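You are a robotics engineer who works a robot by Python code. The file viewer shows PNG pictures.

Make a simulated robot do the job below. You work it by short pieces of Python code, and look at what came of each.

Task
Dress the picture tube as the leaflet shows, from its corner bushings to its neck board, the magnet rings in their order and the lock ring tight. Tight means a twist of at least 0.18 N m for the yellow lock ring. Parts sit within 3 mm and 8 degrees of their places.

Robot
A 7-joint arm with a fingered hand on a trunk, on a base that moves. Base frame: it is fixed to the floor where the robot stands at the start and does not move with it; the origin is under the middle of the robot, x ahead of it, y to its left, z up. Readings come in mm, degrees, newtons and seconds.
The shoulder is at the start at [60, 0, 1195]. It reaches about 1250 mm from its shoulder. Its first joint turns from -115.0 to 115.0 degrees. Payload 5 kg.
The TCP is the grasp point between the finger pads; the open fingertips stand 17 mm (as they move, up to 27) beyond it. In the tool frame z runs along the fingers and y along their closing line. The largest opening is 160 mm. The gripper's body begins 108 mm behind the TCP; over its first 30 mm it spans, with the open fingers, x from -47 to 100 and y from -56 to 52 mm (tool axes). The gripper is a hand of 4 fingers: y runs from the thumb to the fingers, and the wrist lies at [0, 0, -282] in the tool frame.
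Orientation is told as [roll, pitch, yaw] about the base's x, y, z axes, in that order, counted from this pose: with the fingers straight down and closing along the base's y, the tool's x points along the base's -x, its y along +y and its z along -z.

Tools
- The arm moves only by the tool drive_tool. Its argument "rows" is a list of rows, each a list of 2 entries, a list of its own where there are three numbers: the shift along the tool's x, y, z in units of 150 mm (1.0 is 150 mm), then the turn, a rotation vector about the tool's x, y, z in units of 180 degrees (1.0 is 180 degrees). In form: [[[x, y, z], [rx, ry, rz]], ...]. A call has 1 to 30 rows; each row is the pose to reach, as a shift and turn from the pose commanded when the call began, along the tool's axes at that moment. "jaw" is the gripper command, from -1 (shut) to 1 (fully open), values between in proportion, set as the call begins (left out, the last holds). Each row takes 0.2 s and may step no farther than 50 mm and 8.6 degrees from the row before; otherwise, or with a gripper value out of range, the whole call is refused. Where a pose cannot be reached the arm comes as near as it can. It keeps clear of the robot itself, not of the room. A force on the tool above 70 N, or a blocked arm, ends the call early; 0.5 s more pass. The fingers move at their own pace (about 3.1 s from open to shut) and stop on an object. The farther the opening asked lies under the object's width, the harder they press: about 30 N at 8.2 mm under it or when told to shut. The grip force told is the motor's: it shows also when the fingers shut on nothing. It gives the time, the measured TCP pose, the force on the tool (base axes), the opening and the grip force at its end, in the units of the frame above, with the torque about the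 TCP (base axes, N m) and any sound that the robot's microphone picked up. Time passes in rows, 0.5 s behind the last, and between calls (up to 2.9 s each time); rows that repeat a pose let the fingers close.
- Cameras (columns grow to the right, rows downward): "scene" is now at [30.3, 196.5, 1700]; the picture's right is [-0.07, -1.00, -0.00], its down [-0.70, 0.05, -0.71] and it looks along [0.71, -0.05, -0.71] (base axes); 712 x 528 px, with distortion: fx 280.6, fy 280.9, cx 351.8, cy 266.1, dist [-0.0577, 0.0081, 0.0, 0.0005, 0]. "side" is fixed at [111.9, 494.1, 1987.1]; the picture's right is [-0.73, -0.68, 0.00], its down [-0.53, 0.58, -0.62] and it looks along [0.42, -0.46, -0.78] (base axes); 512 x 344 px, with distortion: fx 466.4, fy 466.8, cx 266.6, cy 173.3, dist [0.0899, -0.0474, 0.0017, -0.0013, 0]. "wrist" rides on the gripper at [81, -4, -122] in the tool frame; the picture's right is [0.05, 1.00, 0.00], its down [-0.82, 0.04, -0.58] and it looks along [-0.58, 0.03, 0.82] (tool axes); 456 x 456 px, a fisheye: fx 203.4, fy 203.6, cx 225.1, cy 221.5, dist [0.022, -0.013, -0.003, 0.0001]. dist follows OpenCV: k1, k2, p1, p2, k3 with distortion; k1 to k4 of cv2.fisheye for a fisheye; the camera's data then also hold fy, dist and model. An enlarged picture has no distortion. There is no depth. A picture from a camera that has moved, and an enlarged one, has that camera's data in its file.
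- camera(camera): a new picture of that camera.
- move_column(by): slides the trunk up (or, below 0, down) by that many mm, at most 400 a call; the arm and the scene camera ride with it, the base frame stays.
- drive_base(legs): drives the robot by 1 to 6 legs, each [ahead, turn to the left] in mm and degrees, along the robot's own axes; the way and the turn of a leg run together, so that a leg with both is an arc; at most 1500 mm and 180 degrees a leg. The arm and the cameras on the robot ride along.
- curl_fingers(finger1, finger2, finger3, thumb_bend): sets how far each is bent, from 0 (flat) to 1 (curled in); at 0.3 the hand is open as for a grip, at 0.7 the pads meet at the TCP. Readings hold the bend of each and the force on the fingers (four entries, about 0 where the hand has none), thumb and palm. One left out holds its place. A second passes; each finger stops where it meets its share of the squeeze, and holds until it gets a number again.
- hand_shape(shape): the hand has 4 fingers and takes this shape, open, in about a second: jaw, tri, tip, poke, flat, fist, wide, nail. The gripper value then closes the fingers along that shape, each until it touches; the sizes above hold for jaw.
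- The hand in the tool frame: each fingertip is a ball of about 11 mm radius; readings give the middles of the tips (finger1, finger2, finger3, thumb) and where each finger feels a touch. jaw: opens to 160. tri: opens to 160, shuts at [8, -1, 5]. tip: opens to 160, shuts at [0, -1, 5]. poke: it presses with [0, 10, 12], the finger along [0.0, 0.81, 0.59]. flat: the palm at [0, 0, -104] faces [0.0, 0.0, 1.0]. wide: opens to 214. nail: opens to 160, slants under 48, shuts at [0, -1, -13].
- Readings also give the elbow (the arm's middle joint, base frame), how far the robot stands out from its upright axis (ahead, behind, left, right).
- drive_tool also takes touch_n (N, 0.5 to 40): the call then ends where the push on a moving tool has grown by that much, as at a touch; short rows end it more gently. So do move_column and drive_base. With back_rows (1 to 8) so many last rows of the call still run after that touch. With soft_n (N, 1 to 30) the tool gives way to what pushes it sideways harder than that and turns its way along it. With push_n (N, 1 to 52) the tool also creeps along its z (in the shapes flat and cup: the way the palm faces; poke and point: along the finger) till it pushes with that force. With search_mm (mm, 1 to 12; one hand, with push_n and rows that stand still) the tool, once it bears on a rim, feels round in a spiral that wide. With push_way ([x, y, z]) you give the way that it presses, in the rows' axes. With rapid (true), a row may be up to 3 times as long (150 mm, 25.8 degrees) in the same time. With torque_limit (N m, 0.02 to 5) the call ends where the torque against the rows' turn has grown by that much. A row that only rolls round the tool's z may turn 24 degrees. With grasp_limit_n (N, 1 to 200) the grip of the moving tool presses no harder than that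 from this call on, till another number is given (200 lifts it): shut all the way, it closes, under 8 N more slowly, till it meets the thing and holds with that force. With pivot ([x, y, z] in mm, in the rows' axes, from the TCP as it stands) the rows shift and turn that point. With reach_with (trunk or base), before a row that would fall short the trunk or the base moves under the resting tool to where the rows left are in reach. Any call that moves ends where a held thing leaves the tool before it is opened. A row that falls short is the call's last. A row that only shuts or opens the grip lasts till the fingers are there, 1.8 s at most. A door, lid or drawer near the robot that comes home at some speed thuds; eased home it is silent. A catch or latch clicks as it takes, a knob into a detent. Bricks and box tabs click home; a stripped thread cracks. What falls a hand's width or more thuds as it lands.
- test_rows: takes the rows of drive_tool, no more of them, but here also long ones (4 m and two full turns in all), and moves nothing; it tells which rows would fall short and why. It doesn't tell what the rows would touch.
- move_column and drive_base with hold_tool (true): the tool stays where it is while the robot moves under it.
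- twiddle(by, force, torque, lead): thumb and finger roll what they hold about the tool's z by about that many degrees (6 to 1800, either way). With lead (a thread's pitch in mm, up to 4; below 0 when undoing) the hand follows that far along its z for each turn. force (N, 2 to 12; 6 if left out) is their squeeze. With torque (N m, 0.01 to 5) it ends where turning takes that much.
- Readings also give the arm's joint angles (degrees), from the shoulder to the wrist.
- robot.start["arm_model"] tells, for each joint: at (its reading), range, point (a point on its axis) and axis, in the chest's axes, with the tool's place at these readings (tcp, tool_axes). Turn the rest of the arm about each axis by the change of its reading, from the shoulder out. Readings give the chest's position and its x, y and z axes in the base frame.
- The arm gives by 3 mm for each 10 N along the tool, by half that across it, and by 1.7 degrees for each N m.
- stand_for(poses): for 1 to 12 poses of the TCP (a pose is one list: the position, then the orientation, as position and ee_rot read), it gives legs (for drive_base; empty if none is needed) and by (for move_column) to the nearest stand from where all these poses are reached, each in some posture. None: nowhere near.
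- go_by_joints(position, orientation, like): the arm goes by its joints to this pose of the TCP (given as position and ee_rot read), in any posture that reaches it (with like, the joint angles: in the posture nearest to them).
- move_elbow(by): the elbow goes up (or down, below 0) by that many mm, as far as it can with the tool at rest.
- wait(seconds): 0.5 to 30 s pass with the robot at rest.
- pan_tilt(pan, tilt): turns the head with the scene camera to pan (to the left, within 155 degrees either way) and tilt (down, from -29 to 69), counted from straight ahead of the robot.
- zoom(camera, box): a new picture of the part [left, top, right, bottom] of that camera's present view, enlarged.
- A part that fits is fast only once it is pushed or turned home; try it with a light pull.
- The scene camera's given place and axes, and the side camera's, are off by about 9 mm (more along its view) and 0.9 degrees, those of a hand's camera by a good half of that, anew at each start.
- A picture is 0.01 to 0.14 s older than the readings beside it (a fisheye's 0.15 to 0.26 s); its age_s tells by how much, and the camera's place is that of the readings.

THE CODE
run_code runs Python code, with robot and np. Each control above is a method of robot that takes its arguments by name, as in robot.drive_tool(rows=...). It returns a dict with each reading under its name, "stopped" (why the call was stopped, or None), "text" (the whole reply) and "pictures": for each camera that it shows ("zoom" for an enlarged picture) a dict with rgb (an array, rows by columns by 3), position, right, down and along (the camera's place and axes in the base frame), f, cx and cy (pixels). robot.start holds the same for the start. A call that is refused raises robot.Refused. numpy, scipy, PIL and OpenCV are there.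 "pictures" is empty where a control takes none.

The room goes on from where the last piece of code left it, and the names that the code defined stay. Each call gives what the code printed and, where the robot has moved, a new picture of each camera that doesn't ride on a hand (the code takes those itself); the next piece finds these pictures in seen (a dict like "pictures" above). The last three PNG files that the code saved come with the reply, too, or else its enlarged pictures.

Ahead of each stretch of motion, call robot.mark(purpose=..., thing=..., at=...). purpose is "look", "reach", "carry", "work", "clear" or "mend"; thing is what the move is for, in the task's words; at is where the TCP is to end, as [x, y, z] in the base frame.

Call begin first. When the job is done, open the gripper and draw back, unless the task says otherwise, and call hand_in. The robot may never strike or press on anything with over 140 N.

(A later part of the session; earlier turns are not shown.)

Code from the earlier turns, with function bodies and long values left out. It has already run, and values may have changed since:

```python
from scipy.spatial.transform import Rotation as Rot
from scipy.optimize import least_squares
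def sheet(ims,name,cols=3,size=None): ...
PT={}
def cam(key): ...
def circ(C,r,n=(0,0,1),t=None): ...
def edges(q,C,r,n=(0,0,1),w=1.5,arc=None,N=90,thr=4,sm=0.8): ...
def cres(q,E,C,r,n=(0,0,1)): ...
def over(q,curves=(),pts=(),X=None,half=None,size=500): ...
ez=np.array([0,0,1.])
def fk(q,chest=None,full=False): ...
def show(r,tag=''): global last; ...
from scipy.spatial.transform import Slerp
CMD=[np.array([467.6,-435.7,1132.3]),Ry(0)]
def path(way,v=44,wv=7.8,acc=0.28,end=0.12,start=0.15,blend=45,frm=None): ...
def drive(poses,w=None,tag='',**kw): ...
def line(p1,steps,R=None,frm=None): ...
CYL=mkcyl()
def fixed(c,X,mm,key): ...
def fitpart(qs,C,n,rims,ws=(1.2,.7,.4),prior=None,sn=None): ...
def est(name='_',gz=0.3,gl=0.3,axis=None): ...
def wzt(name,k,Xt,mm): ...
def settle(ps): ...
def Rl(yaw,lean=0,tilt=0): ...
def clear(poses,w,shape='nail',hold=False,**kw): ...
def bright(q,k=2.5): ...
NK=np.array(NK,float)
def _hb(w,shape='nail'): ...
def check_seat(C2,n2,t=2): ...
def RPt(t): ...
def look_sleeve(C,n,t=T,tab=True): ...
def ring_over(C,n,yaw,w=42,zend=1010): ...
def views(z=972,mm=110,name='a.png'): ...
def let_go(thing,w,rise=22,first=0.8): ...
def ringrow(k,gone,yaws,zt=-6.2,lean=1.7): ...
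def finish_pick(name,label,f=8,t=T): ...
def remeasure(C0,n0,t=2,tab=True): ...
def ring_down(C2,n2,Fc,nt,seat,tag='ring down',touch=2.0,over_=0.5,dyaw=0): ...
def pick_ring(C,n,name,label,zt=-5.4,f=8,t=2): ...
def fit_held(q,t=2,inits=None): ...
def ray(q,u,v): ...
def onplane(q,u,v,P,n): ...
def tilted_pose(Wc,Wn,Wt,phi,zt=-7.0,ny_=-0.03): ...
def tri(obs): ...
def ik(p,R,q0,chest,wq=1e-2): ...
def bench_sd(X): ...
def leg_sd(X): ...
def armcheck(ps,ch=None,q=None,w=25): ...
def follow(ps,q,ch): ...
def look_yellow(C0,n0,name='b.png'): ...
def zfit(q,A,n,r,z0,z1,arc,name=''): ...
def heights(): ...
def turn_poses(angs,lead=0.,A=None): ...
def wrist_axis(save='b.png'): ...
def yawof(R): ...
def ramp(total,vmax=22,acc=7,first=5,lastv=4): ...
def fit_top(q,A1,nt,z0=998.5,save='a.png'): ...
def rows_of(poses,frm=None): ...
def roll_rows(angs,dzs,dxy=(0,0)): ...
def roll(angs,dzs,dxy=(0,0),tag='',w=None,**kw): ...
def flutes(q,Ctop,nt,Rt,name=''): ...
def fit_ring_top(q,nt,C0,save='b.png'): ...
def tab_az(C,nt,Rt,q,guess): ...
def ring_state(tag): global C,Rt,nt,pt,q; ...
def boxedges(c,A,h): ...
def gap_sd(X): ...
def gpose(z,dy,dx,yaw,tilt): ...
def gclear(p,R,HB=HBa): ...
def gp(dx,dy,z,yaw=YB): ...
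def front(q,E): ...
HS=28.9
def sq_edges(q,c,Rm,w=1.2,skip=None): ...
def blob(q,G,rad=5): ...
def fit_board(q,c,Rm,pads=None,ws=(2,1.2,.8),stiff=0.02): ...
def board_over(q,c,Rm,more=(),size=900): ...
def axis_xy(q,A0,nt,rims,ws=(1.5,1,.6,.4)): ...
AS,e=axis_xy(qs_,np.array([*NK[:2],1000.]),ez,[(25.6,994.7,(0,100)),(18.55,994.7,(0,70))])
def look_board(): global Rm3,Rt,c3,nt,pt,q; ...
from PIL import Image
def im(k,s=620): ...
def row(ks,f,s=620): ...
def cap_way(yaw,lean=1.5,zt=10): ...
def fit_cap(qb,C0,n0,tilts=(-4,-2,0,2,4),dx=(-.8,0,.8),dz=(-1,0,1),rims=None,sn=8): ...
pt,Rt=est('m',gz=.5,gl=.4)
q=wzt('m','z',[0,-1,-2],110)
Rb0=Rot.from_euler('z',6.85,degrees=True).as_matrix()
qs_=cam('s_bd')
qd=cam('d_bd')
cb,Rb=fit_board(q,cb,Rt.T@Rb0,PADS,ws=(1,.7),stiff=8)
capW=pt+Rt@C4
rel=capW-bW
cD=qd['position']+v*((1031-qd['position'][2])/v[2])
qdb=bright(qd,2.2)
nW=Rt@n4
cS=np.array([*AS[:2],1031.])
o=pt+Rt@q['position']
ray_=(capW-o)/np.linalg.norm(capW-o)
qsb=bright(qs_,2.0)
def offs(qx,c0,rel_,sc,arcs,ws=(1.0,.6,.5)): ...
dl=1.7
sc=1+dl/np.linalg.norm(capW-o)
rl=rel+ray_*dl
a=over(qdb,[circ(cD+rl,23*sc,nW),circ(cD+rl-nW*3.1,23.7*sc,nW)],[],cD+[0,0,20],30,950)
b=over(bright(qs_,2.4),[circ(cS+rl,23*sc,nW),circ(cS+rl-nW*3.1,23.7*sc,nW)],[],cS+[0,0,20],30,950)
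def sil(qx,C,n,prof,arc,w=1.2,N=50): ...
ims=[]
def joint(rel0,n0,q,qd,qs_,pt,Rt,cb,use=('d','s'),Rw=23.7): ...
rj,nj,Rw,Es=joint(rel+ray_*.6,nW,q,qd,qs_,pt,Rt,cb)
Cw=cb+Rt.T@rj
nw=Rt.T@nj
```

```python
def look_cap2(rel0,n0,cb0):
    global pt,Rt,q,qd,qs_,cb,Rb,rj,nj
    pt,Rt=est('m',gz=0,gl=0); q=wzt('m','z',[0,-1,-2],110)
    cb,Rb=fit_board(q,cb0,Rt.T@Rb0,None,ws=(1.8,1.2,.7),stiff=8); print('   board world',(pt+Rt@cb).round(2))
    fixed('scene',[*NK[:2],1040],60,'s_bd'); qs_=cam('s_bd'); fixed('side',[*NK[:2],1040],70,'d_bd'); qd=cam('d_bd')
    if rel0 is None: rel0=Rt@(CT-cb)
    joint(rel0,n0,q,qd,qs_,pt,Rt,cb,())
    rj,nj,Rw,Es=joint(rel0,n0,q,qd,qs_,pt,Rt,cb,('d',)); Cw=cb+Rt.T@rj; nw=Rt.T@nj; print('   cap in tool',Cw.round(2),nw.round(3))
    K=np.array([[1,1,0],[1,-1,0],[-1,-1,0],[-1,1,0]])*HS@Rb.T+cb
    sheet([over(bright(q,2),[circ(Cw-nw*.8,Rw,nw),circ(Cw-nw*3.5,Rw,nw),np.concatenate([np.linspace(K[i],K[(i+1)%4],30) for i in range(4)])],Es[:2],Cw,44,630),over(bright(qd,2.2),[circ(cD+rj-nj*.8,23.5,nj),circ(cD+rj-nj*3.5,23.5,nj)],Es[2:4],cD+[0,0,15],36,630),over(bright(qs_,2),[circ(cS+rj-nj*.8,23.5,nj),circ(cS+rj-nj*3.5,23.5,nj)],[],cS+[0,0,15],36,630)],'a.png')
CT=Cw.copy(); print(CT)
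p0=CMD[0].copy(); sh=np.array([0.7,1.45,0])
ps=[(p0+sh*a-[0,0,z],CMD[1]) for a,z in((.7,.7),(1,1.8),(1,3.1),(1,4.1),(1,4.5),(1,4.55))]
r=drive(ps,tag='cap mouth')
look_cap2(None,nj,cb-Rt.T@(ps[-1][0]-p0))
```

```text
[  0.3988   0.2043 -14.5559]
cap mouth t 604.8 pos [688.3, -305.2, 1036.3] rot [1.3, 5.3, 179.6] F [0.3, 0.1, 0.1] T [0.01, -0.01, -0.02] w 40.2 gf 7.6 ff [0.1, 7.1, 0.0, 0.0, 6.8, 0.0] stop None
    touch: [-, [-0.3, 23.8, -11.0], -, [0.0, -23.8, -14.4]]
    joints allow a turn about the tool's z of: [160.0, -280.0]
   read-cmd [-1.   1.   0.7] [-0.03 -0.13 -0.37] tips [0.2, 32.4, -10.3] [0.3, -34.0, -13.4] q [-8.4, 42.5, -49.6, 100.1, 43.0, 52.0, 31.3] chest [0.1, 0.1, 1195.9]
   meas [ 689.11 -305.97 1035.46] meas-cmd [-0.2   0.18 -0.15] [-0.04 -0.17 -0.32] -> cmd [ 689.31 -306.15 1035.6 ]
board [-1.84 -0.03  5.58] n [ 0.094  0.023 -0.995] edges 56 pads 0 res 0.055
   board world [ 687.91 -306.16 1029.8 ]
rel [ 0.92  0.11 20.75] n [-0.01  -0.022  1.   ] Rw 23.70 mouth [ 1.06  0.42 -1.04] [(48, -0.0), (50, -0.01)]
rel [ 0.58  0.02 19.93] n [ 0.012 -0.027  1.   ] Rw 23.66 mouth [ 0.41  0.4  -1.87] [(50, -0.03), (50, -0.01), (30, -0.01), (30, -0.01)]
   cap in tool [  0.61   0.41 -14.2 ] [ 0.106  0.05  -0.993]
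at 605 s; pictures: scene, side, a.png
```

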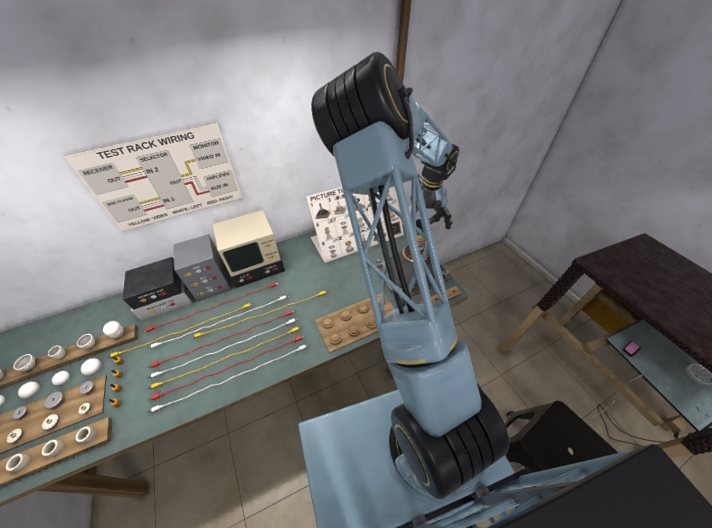

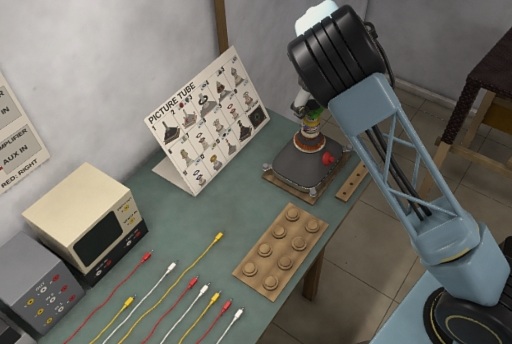

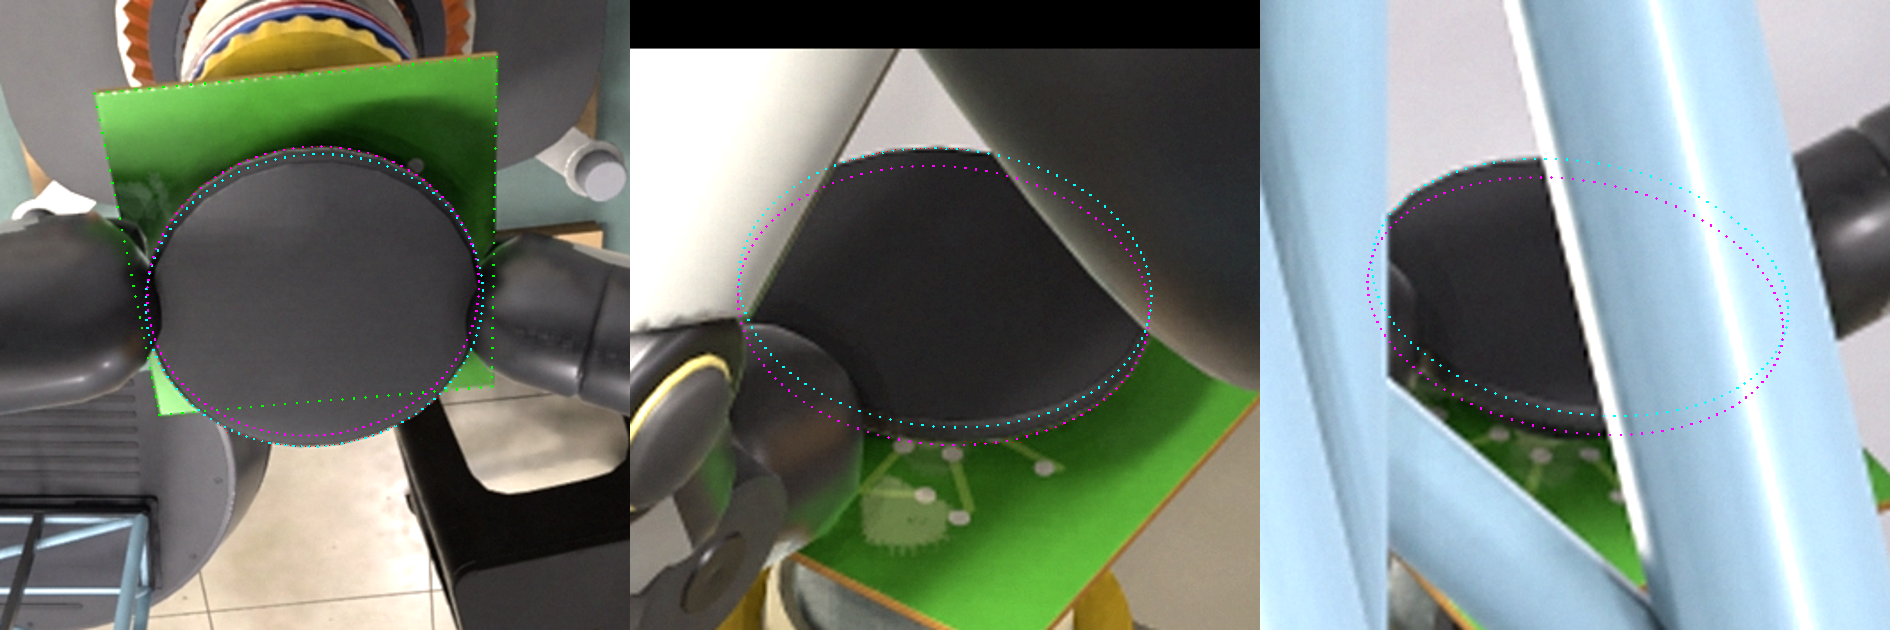

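```python
robot.mark(purpose='work',thing='black cap',at=(CMD[0]-[0,0,7]).round().tolist())
Cw=cb+Rt.T@rj; nw=Rt.T@nj; Mt=Cw-nw*14
R1=Rot.from_rotvec(np.cross(nj,ez)*0.8).as_matrix()@CMD[1]
p1=CMD[0]+CMD[1]@Mt-R1@Mt+[-0.4,-0.35,0]; print((p1-CMD[0]).round(2))
pw=(CMD[1].T@-ez).round(4).tolist()
ps=line(p1,[2,1],R=R1)+[(p1.copy(),R1.copy())]*10
cb_prev=cb.copy(); z0=last['position'][2]
r=drive(ps,tag='press cap',push_n=9,push_way=pw)
CT=Cw.copy(); pt,Rt=est('m',gz=1,gl=.3)
look_cap2(None,ez,Rt.T@(np.array([687.9,-306.15,1029.7])-pt))
```

```text
[-0.4  -0.35  0.01]
press cap t 607.4 pos [689.2, -306.7, 1029.5] rot [2.3, 5.8, -180.1] F [-0.1, 0.6, 8.8] T [0.01, 0.04, 0.0] w 41.1 gf 7.8 ff [0.0, 11.2, 0.0, 0.0, 11.7, 0.0] stop None
    mean force: [-0.38, 0.22, 8.47]
    touch: [-, [-2.5, 24.5, -6.8], -, [-3.3, -24.0, -10.4]]
    joints allow a turn about the tool's z of: [160.0, -280.0]
   read-cmd [ 0.3 -0.2 -6.1] [ 0.24 -0.06 -0.1 ] tips [0.2, 32.4, -10.3] [0.0, -33.0, -14.3] q [-8.6, 42.6, -49.3, 100.9, 43.4, 50.0, 30.7] chest [-0.9, 0.8, 1195.4]
   meas [ 689.17 -307.   1028.68] meas-cmd [ 0.41 -0.64 -9.57] [ 0.22 -0.1  -0.04] -> cmd [ 689.03 -306.7  1026.05]
   meas [ 689.17 -307.   1028.68] meas-cmd [ 0.29 -0.45  0.  ] [ 0.22 -0.1  -0.04] -> cmd [ 689.03 -306.7  1026.05]
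board [-0.92 -0.06 -1.67] n [ 0.102  0.041 -0.994] edges 60 pads 0 res 0.065
   board world [ 687.95 -306.65 1030.24]
rel [ 0.5   0.11 14.35] n [-0.022 -0.011  1.   ] Rw 23.70 mouth [ 0.8   0.26 -7.45] [(50, -0.0), (49, -0.0)]
rel [ 0.22  0.03 13.78] n [-0.014 -0.013  1.   ] Rw 23.73 mouth [ 0.41  0.22 -8.02] [(49, -0.01), (49, -0.0), (29, 0.01), (29, -0.01)]
   cap in tool [  0.71   0.47 -15.34] [ 0.089  0.054 -0.995]
at 607 s; pictures: scene, side, a.png
```

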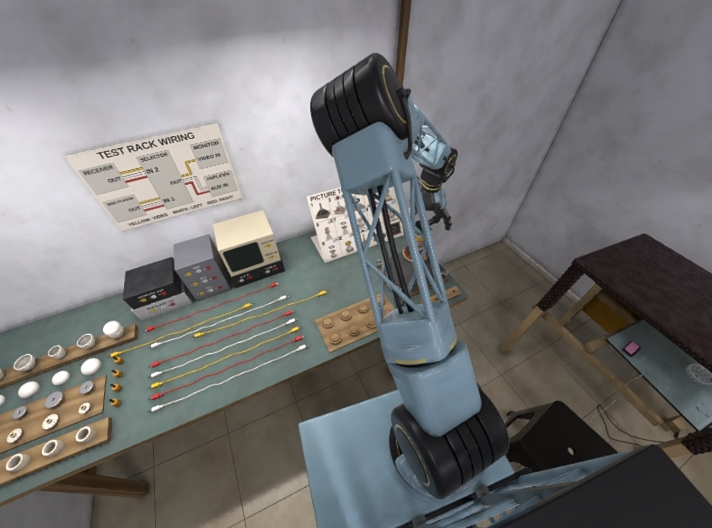

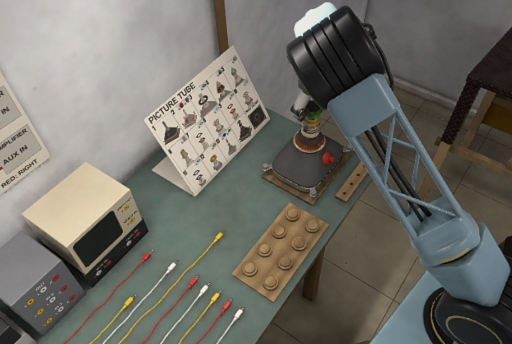

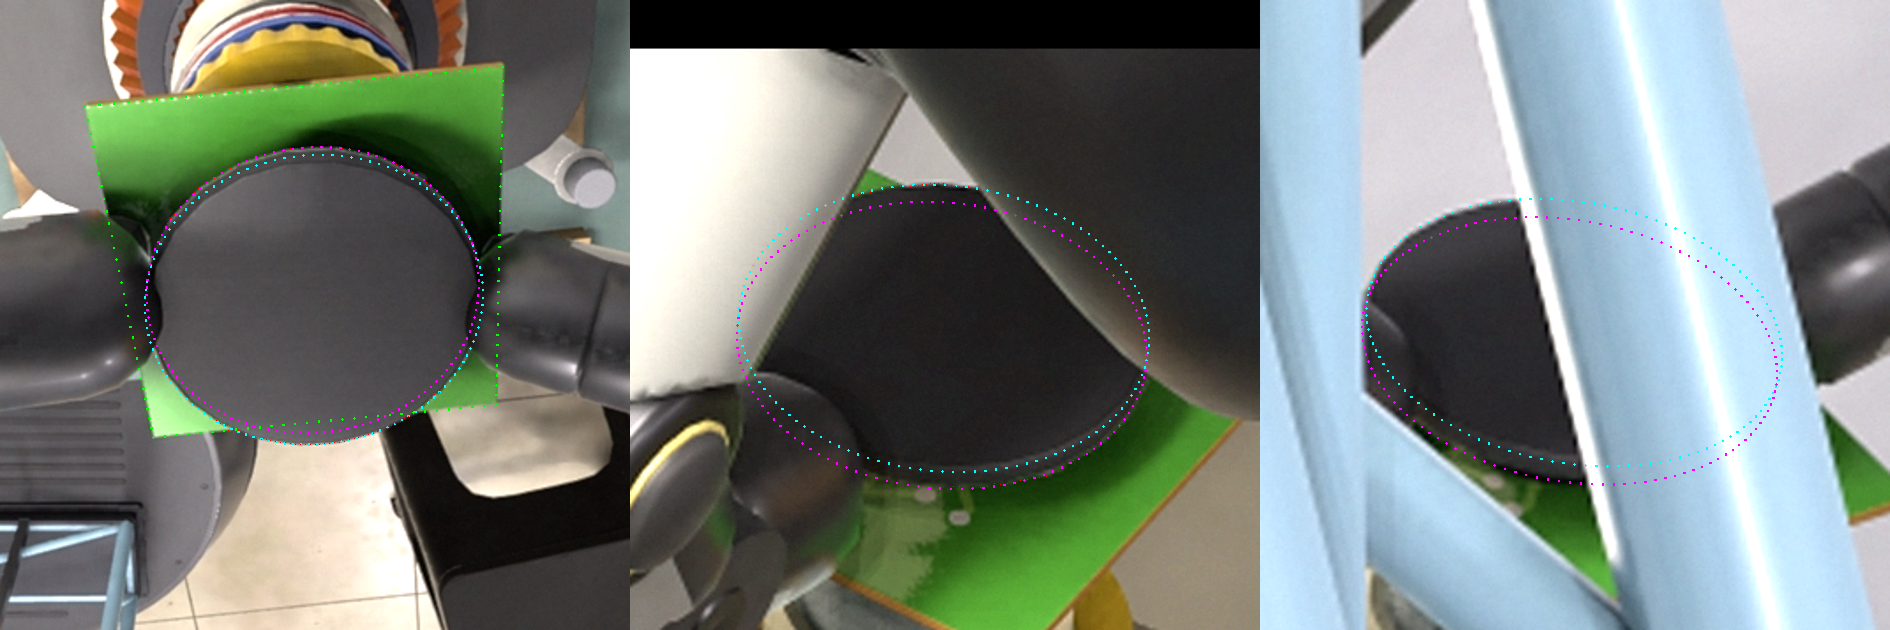

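```python
Rq=Rl(180,0.3,0); capT=np.array([688.0,-306.5,1044.0])
p0=CMD[0].copy(); R0_=CMD[1].copy(); Pc=np.array([0.3,0,-13.]); c0_=p0+R0_@Pc
pend=np.array([capT[0],capT[1],1049.5])-Rq@np.array([0,-1.2,0])
sl=Slerp([0,1],Rot.from_matrix([R0_,Rq])); ps=[]
c1_=pend+Rq@Pc
for s,t in ((.07,0),(.16,0),(.32,.05),(.56,.3),(.8,.65),(.95,.92),(1,1)):
    R_=sl(t).as_matrix(); c_=np.array([*(c0_+(c1_-c0_)*t)[:2],c0_[2]+(c1_[2]-c0_[2])*s]); ps.append((c_-R_@Pc,R_))
print(pend.round(1),(c1_-c0_).round(1))
robot.mark(purpose='reach',thing='black cap',at=pend.round().tolist())
r=drive(settle(ps),w=51,tag='off the rim',grasp_limit_n=30)
pt,Rt=est('m',gz=.8,gl=.4); CT=Rt.T@(capT-pt)
look_cap2(np.array([0.2,0,13.9]),ez,Rt.T@(np.array([687.9,-306.4,1030.0])-pt))
```

```text
[ 688.  -307.7 1049.5] [ 0.3 -1.5 23.5]
off the rim t 609.7 pos [687.6, -307.3, 1049.5] rot [0.2, 0.2, 179.9] F [0.1, 0.0, -0.3] T [-0.04, -0.04, 0.01] w 50.7 gf 0.0 ff [0.0, 0.1, 0.0, 0.0, 0.1, 0.0] stop None
    joints allow a turn about the tool's z of: [150.0, -280.0]
   read-cmd [-0.4  0.4 -0. ] [ 0.1 -0.2 -0.1] tips [1.2, 35.8, -9.2] [0.1, -38.5, -11.1] q [-8.2, 44.2, -50.8, 95.4, 38.7, 59.3, 34.9] chest [-0.4, 0.6, 1195.4]
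   meas [ 687.81 -307.28 1049.03] meas-cmd [-0.19  0.42 -0.48] [ 0.05 -0.16 -0.11] -> cmd [ 687.93 -307.53 1049.13]
   meas [ 687.81 -307.28 1049.03] meas-cmd [-0.11  0.25 -0.1 ] [ 0.04 -0.12 -0.09] -> cmd [ 687.93 -307.53 1049.13]
board [-0.01 -1.19 19.26] n [ 0.018  0.005 -1.   ] edges 80 pads 0 res 0.073
   board world [ 687.9  -306.31 1029.82]
rel [ 0.75  0.3  14.04] n [-0.015  0.003  1.   ] Rw 23.70 mouth [ 0.95  0.26 -7.76] [(49, 0.01), (50, -0.0)]
rel [ 0.55  0.25 13.72] n [-0.016 -0.003  1.   ] Rw 23.77 mouth [ 0.78  0.29 -8.07] [(50, -0.0), (50, 0.01), (17, 0.01), (29, 0.01)]
   cap in tool [ 0.56 -1.37  5.53] [-0.014  0.008 -1.   ]
at 610 s; pictures: scene, side, a.png
```

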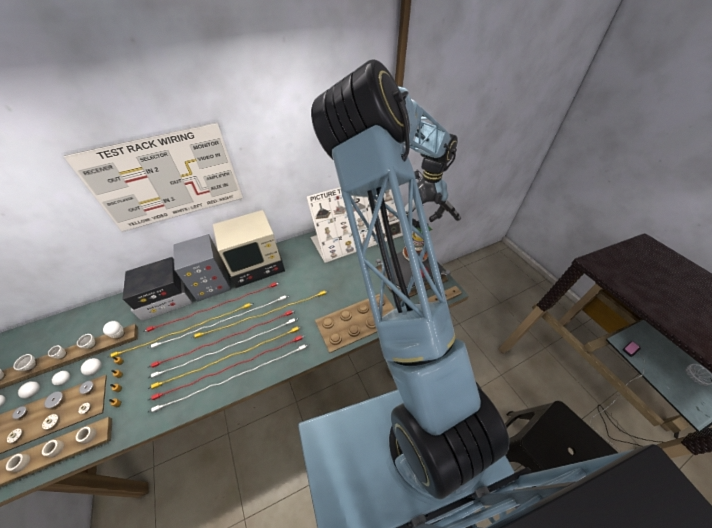

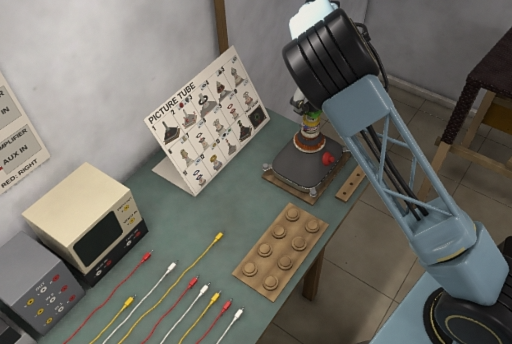

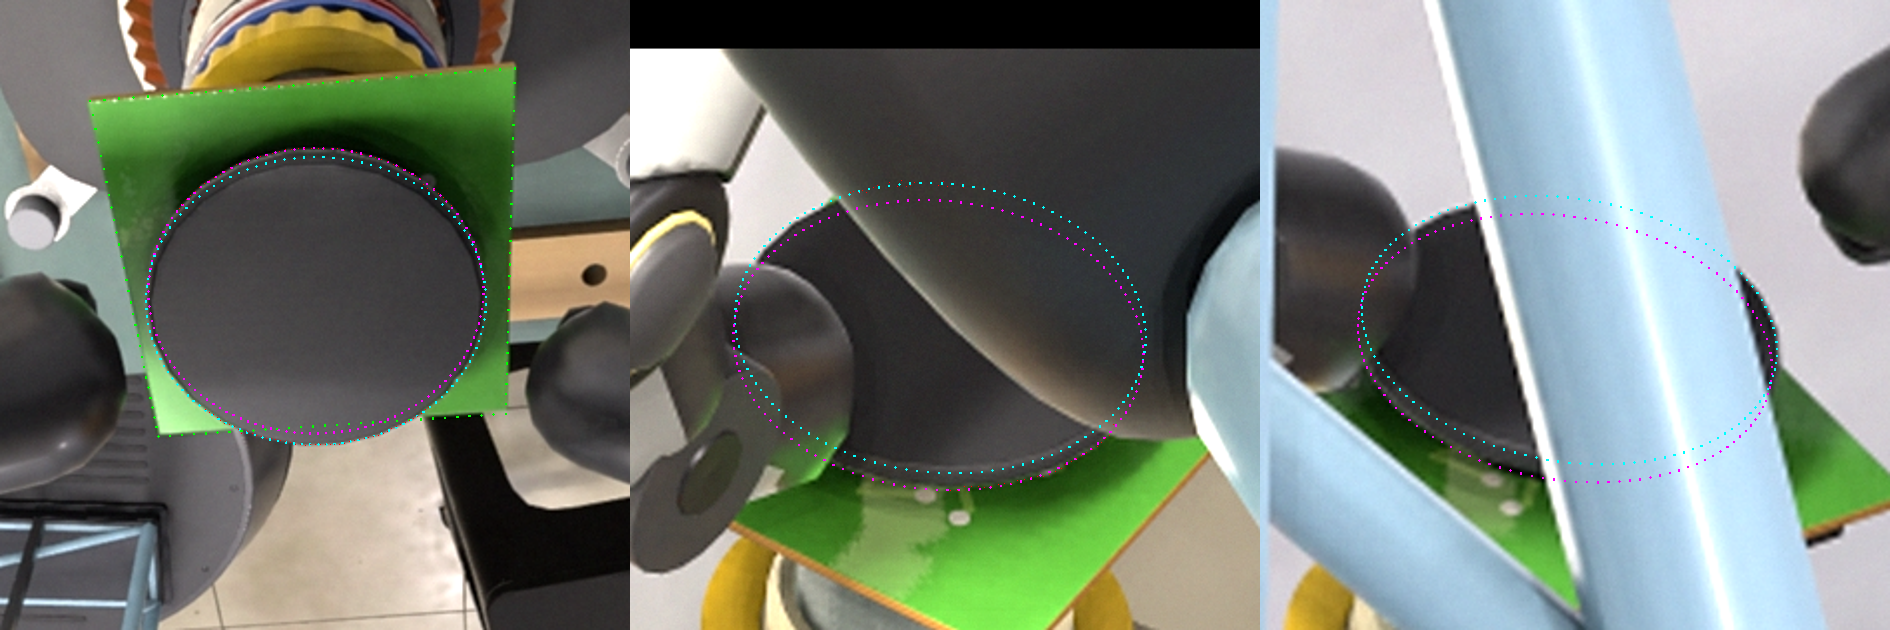

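```python
robot.mark(purpose='work',thing='black cap',at=[688,-308,1041])
p1=CMD[0]+CMD[1]@np.array([0.1,0.4,0])
r=drive(line(p1,[1,1])+[(p1.copy(),CMD[1].copy())]*12,w=8,tag='press cap',push_n=14)
pt,Rt=est('m',gz=1,gl=.3)
look_cap2(np.array([0.3,0.1,13.5]),ez,Rt.T@(np.array([687.9,-306.4,1030.0])-pt))
```

```text
press cap t 614.1 pos [688.5, -307.2, 1042.0] rot [0.2, 0.3, 179.9] F [-0.5, 1.0, 12.0] T [0.04, -0.04, -0.03] w 8.6 gf 0.0 ff [0.0, 4.6, 0.0, 0.1, 7.3, 0.0] stop None
    mean force: [0.22, 2.56, 14.0]
    touch: [-, [-1.2, 14.6, -1.0], -, [0.2, -15.5, -0.5]]
    joints allow a turn about the tool's z of: [150.0, -280.0]
    heard: snap
   read-cmd [ 0.5  0.7 -7.1] [ 0.08 -0.24 -0.06] tips [-0.4, 14.3, -11.6] [-0.6, -16.1, -14.0] q [-7.7, 44.6, -50.2, 95.6, 39.1, 58.6, 34.6] chest [-1.0, 0.9, 1195.4]
   meas [ 688.7  -307.41 1040.87] meas-cmd [  0.75   0.37 -11.86] [ 0.06 -0.19 -0.05] -> cmd [ 688.25 -307.82 1037.27]
   meas [ 688.7  -307.41 1040.87] meas-cmd [0.53 0.26 0.  ] [ 0.06 -0.19 -0.05] -> cmd [ 688.25 -307.82 1037.27]
board [ 0.02 -1.55 11.83] n [ 0.003  0.004 -1.   ] edges 51 pads 0 res 0.029
   board world [ 688.49 -306.03 1029.04]
rel [ 1.02 -0.01 14.98] n [-0.022 -0.     1.   ] Rw 23.69 mouth [ 1.32 -0.   -6.82] [(43, -0.01), (50, -0.01)]
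rel [ 0.31 -0.02 13.73] n [-0.005 -0.016  1.   ] Rw 23.76 mouth [ 0.39  0.21 -8.07] [(41, -0.01), (50, 0.01), (21, -0.03), (29, -0.02)]
   cap in tool [ 0.38 -1.48 -1.9 ] [-0.002  0.02  -1.   ]
at 614 s; pictures: scene, side, a.png
```

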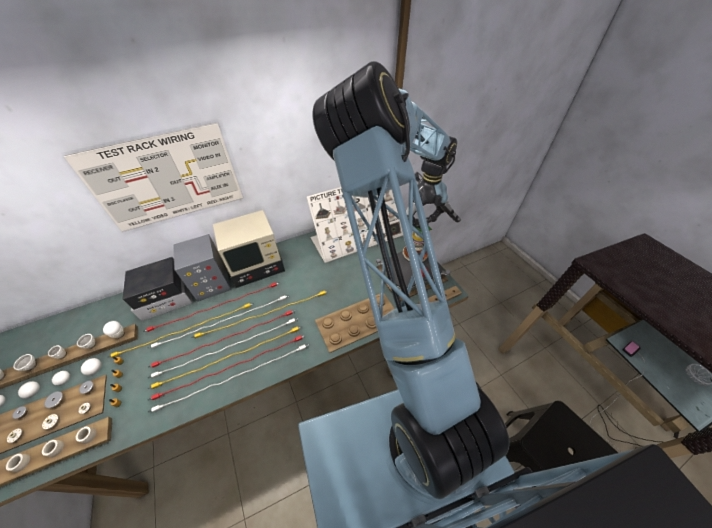

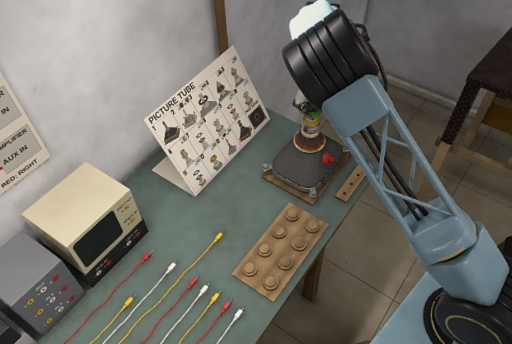

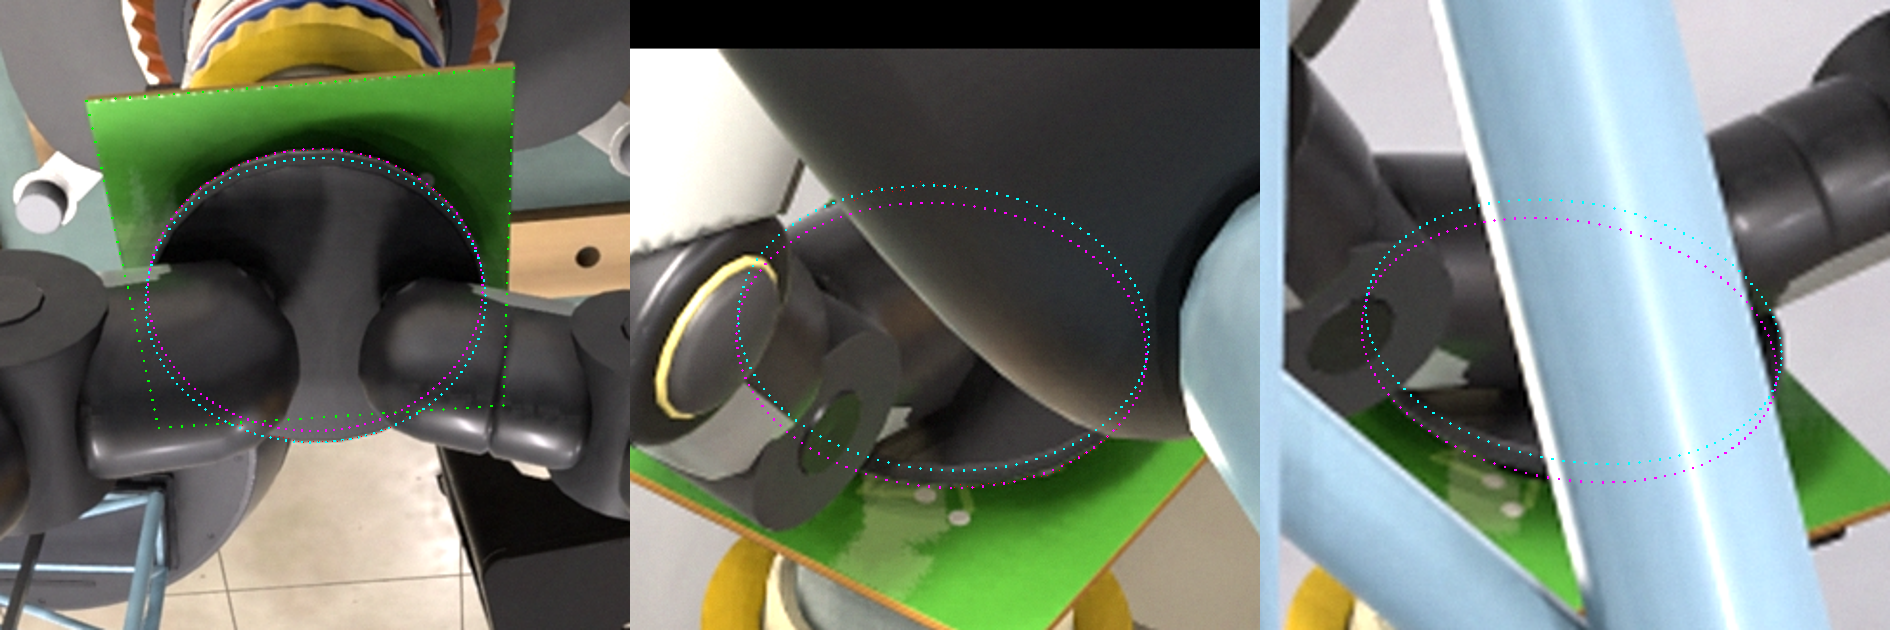

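```python
def segd(a,b,P):
    t=np.clip((P-a)@(b-a)/((b-a)@(b-a)),0,1); return np.linalg.norm(P-(a+t[:,None]*(b-a)),axis=1).min()
q0=np.array(last['joint angles'],float); ch=np.array(last['chest position'])
cams={'scene':qs_['position'],'side':qd['position']}
def back_way(pe):
    p0=CMD[0].copy(); return [(p0+[0,0,75],CMD[1],45),(np.array(pe,float),CMD[1])]
for pe in ([600,-20,1120],[650,50,1120],[720,0,1110],[700,80,1110],[560,100,1120],[760,60,1110]):
    ps=path(back_way(pe),start=.1); qe,_=follow(ps,q0,ch); P=fk(qe,ch,True)[2]
    arm=np.concatenate([np.linspace(P[1],P[3],12),np.linspace(P[3],P[5],12),np.linspace(P[5],np.array(pe,float),6)])
    print(pe,P[3].round(),{k:[round(segd(c,np.array(T,float),arm)) for T in([687,-307,1040],[582,-207,815],[762,-183,815])] for k,c in cams.items()})
```

```text
[600, -20, 1120] [ 240.  152. 1638.] {'scene': [63, 29, 23], 'side': [26, 119, 12]}
[650, 50, 1120] [ 262.  189. 1614.] {'scene': [98, 49, 45], 'side': [17, 73, 80]}
[720, 0, 1110] [ 333.  177. 1576.] {'scene': [109, 53, 47], 'side': [22, 58, 74]}
[700, 80, 1110] [ 298.  209. 1584.] {'scene': [121, 65, 62], 'side': [47, 41, 49]}
[560, 100, 1120] [ 176.  175. 1650.] {'scene': [65, 33, 27], 'side': [31, 80, 50]}
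[760, 60, 1110] [ 349.  201. 1552.] {'scene': [130, 67, 67], 'side': [57, 33, 40]}
at 614 s; pictures: none, as the robot has not moved
```

```python
CYL.pop('bcap',None); CYL['seat_cap']=(NK,24,1031,1045.5)
pe=[725,40,1115]; p0=CMD[0].copy(); way=[(p0+[0,0,78],CMD[1],40),(np.array(pe,float),CMD[1])]
ps=settle(path(way,start=.16,end=.1)); fine=path(way,v=6)
print(len(ps),[round(p[2]-p0[2]) for p,_ in ps[:5]],clear(fine[8:],160,'nail',n=3))
tx=robot.test_rows(rows=rows_of(ps))['text']; assert tx.startswith('every'),tx
robot.mark(purpose='clear',thing='black cap',at=pe)
r=drive(ps,tag='draw back',jaw=1)
fixed('scene',[*NK[:2],985],130,'s_e1'); fixed('scene',[*NK[:2],890],330,'s_e2'); fixed('side',[*NK[:2],900],330,'d_e2')
row(['s_e1'],'a.png',1000); row(['s_e2'],'b.png',1000); row(['d_e2'],'c.png',800)
```

```text
15 [7, 26, 58, 78, 78] [(53.1, 'pinch', 'seat_cap', 22), (54.8, 'pinch', 'seat_board', 0), (59.8, 'pinch', 'seat_peg', 19)]
draw back t 617.2 pos [724.5, 40.4, 1114.6] rot [0.3, 0.2, 179.9] F [-0.6, 0.0, 0.3] T [0.03, -0.03, 0.0] w 160.1 gf 0.0 ff [0.0, 0.0, 0.1, 0.0, 0.1, 0.0] stop None
    joints allow a turn about the tool's z of: [130.0, -310.0]
   read-cmd [-0.5  0.4 -0.4] [-0.02 -0.14 -0.06] tips [-0.8, 88.9, 7.2] [0.4, -93.3, 4.5] q [-42.0, 37.7, -55.0, 98.2, 34.1, 62.4, 66.3] chest [-0.5, 0.8, 1194.9]
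at 617 s; pictures: scene, side, a.png, b.png, c.png
```

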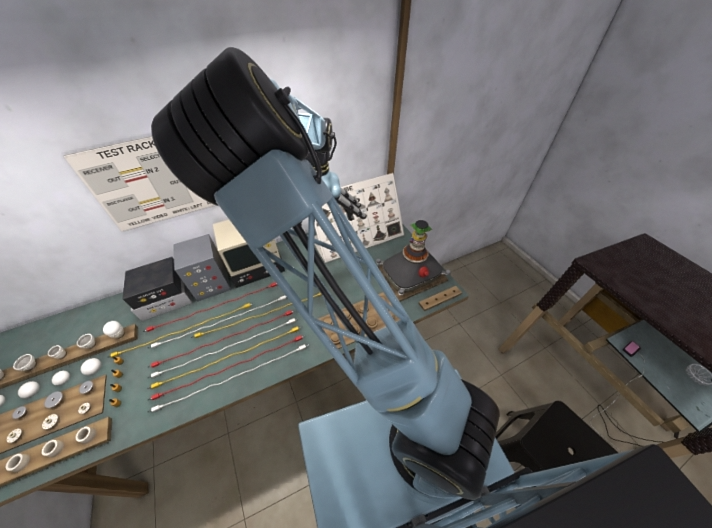

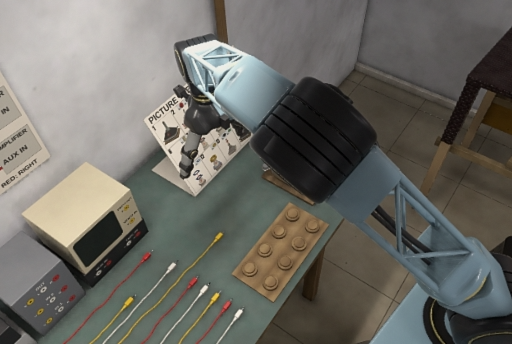

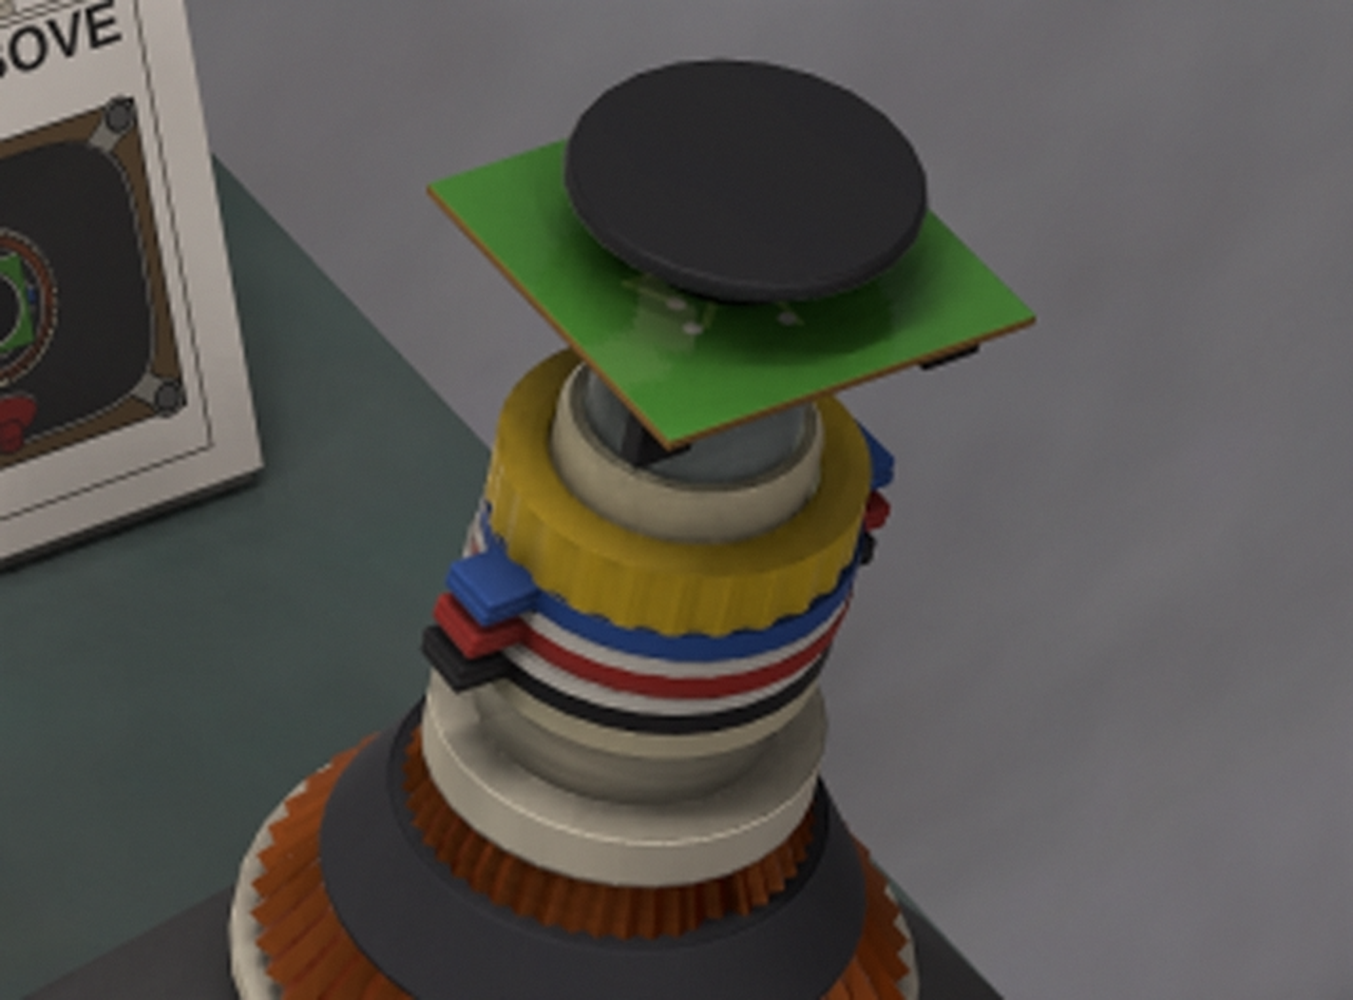

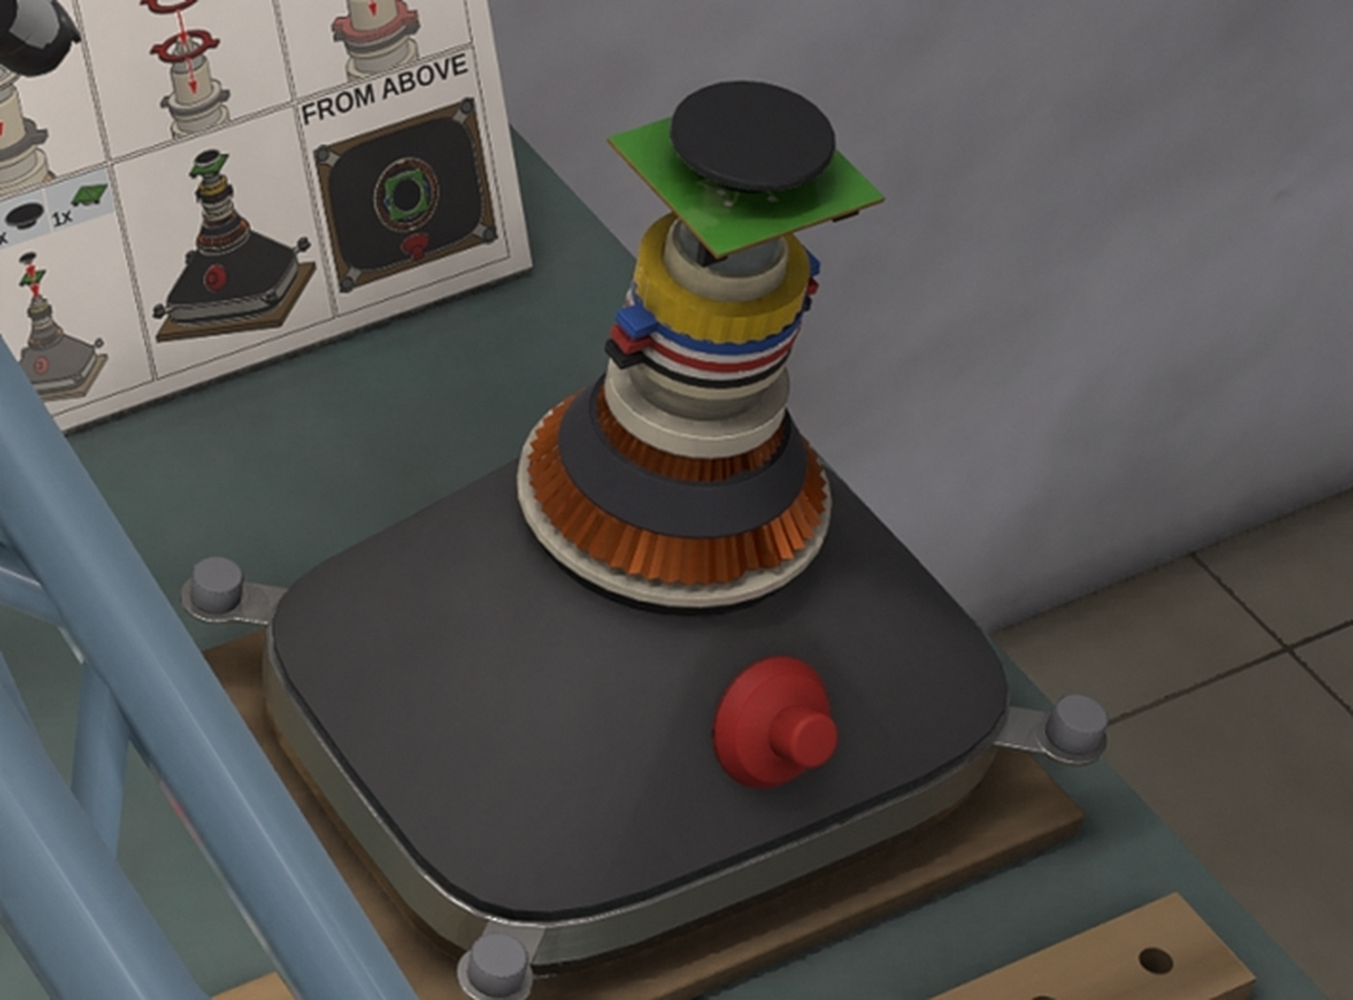

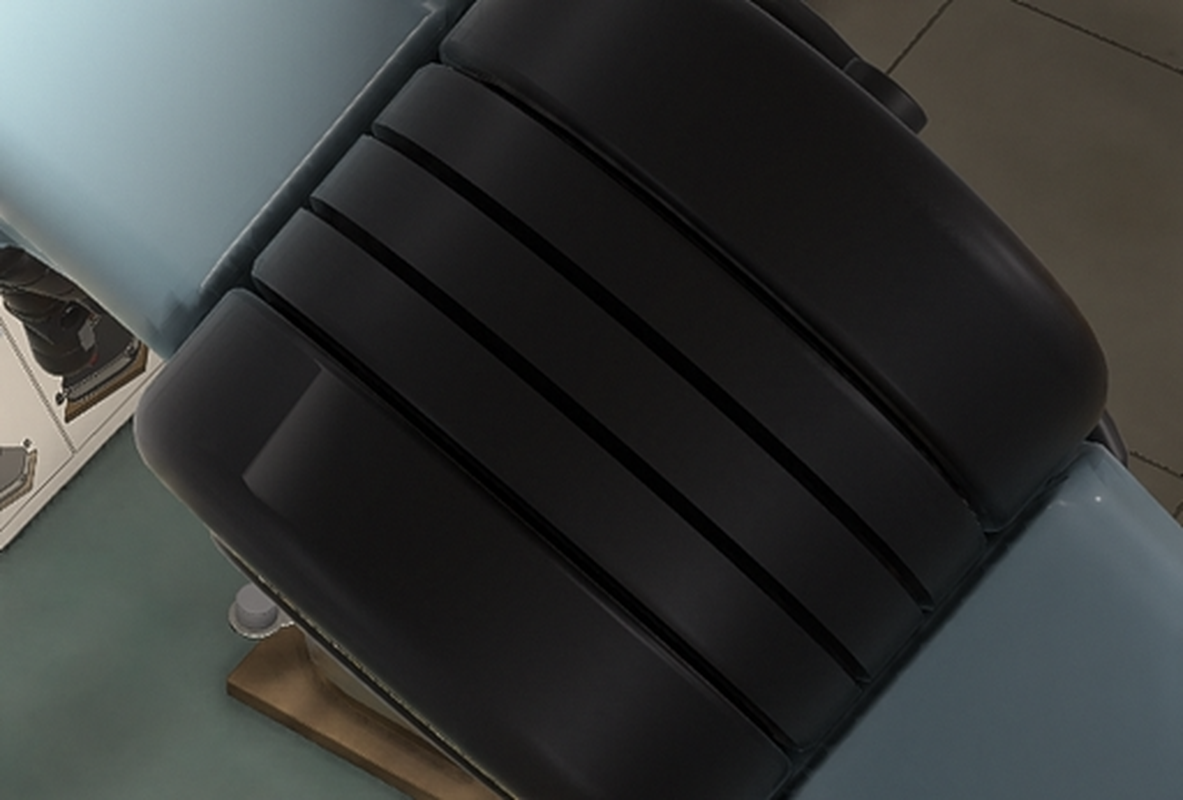

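```python
fixed('scene',[*NK[:2],1012],85,'s_bd'); qs_=cam('s_bd')
cS2,RmS=fit_board(qs_,np.array([*AS[:2],1031.]),Rb0,None,ws=(2,1.2,.8),stiff=.3)
def onaxis(c):
    v=c-qs_['position']; h=np.array([v[0],v[1],0]); X=qs_['position']+v*((AS-qs_['position'])@h)/(v@h); return X[2].round(1),np.linalg.norm((X-AS)[:2]).round(2)
print('board z, sideways',onaxis(cS2),'az %.1f'%np.degrees(np.arctan2(RmS[1,0],RmS[0,0])))
qsb=bright(qs_,1.6)
Cc,nc,e=fitpart([qsb],[*AS[:2],1044.8],ez,[(23.5,-.8,(180,85)),(23.5,-3.5,(0,80))],sn=5); print('cap',onaxis(Cc),nc.round(3),e)
Cy,ny,e=fitpart([qsb],[*AS[:2],994.7],ez,[(18.1,0,(0,70))],sn=.5,prior=(np.array([*AS[:2],994.7]),np.array([1,1,2.]),np.eye(3))); print('lock ring top',onaxis(Cy),e)
over(qsb,[circ(Cc-nc*.8,23.5,nc),circ(np.array([*AS[:2],994.7]),18.1),circ(np.array([*AS[:2],994.7]),25.6)],size=1200).save('a.png')
w=robot.camera(camera='wrist')['pictures']['wrist']; Image.fromarray(w['rgb']).resize((912,912),Image.LANCZOS).save('b.png')
fixed('scene',[530,-360,770],200,'s_h2'); row(['s_h2'],'c.png',500)
```

```text
board [ 687.14 -306.61 1030.83] n [ 0.001 -0.001  1.   ] edges 67 pads 0 res 0.022
board z, sideways (np.float64(1031.0), np.float64(0.04)) az 6.9
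cap (np.float64(1045.3), np.float64(0.06)) [-0.001  0.001  1.   ] 0.0721074296695247
lock ring top (np.float64(994.4), np.float64(0.51)) 0.03909808408941727
at 617 s; pictures: a.png, b.png, c.png
```

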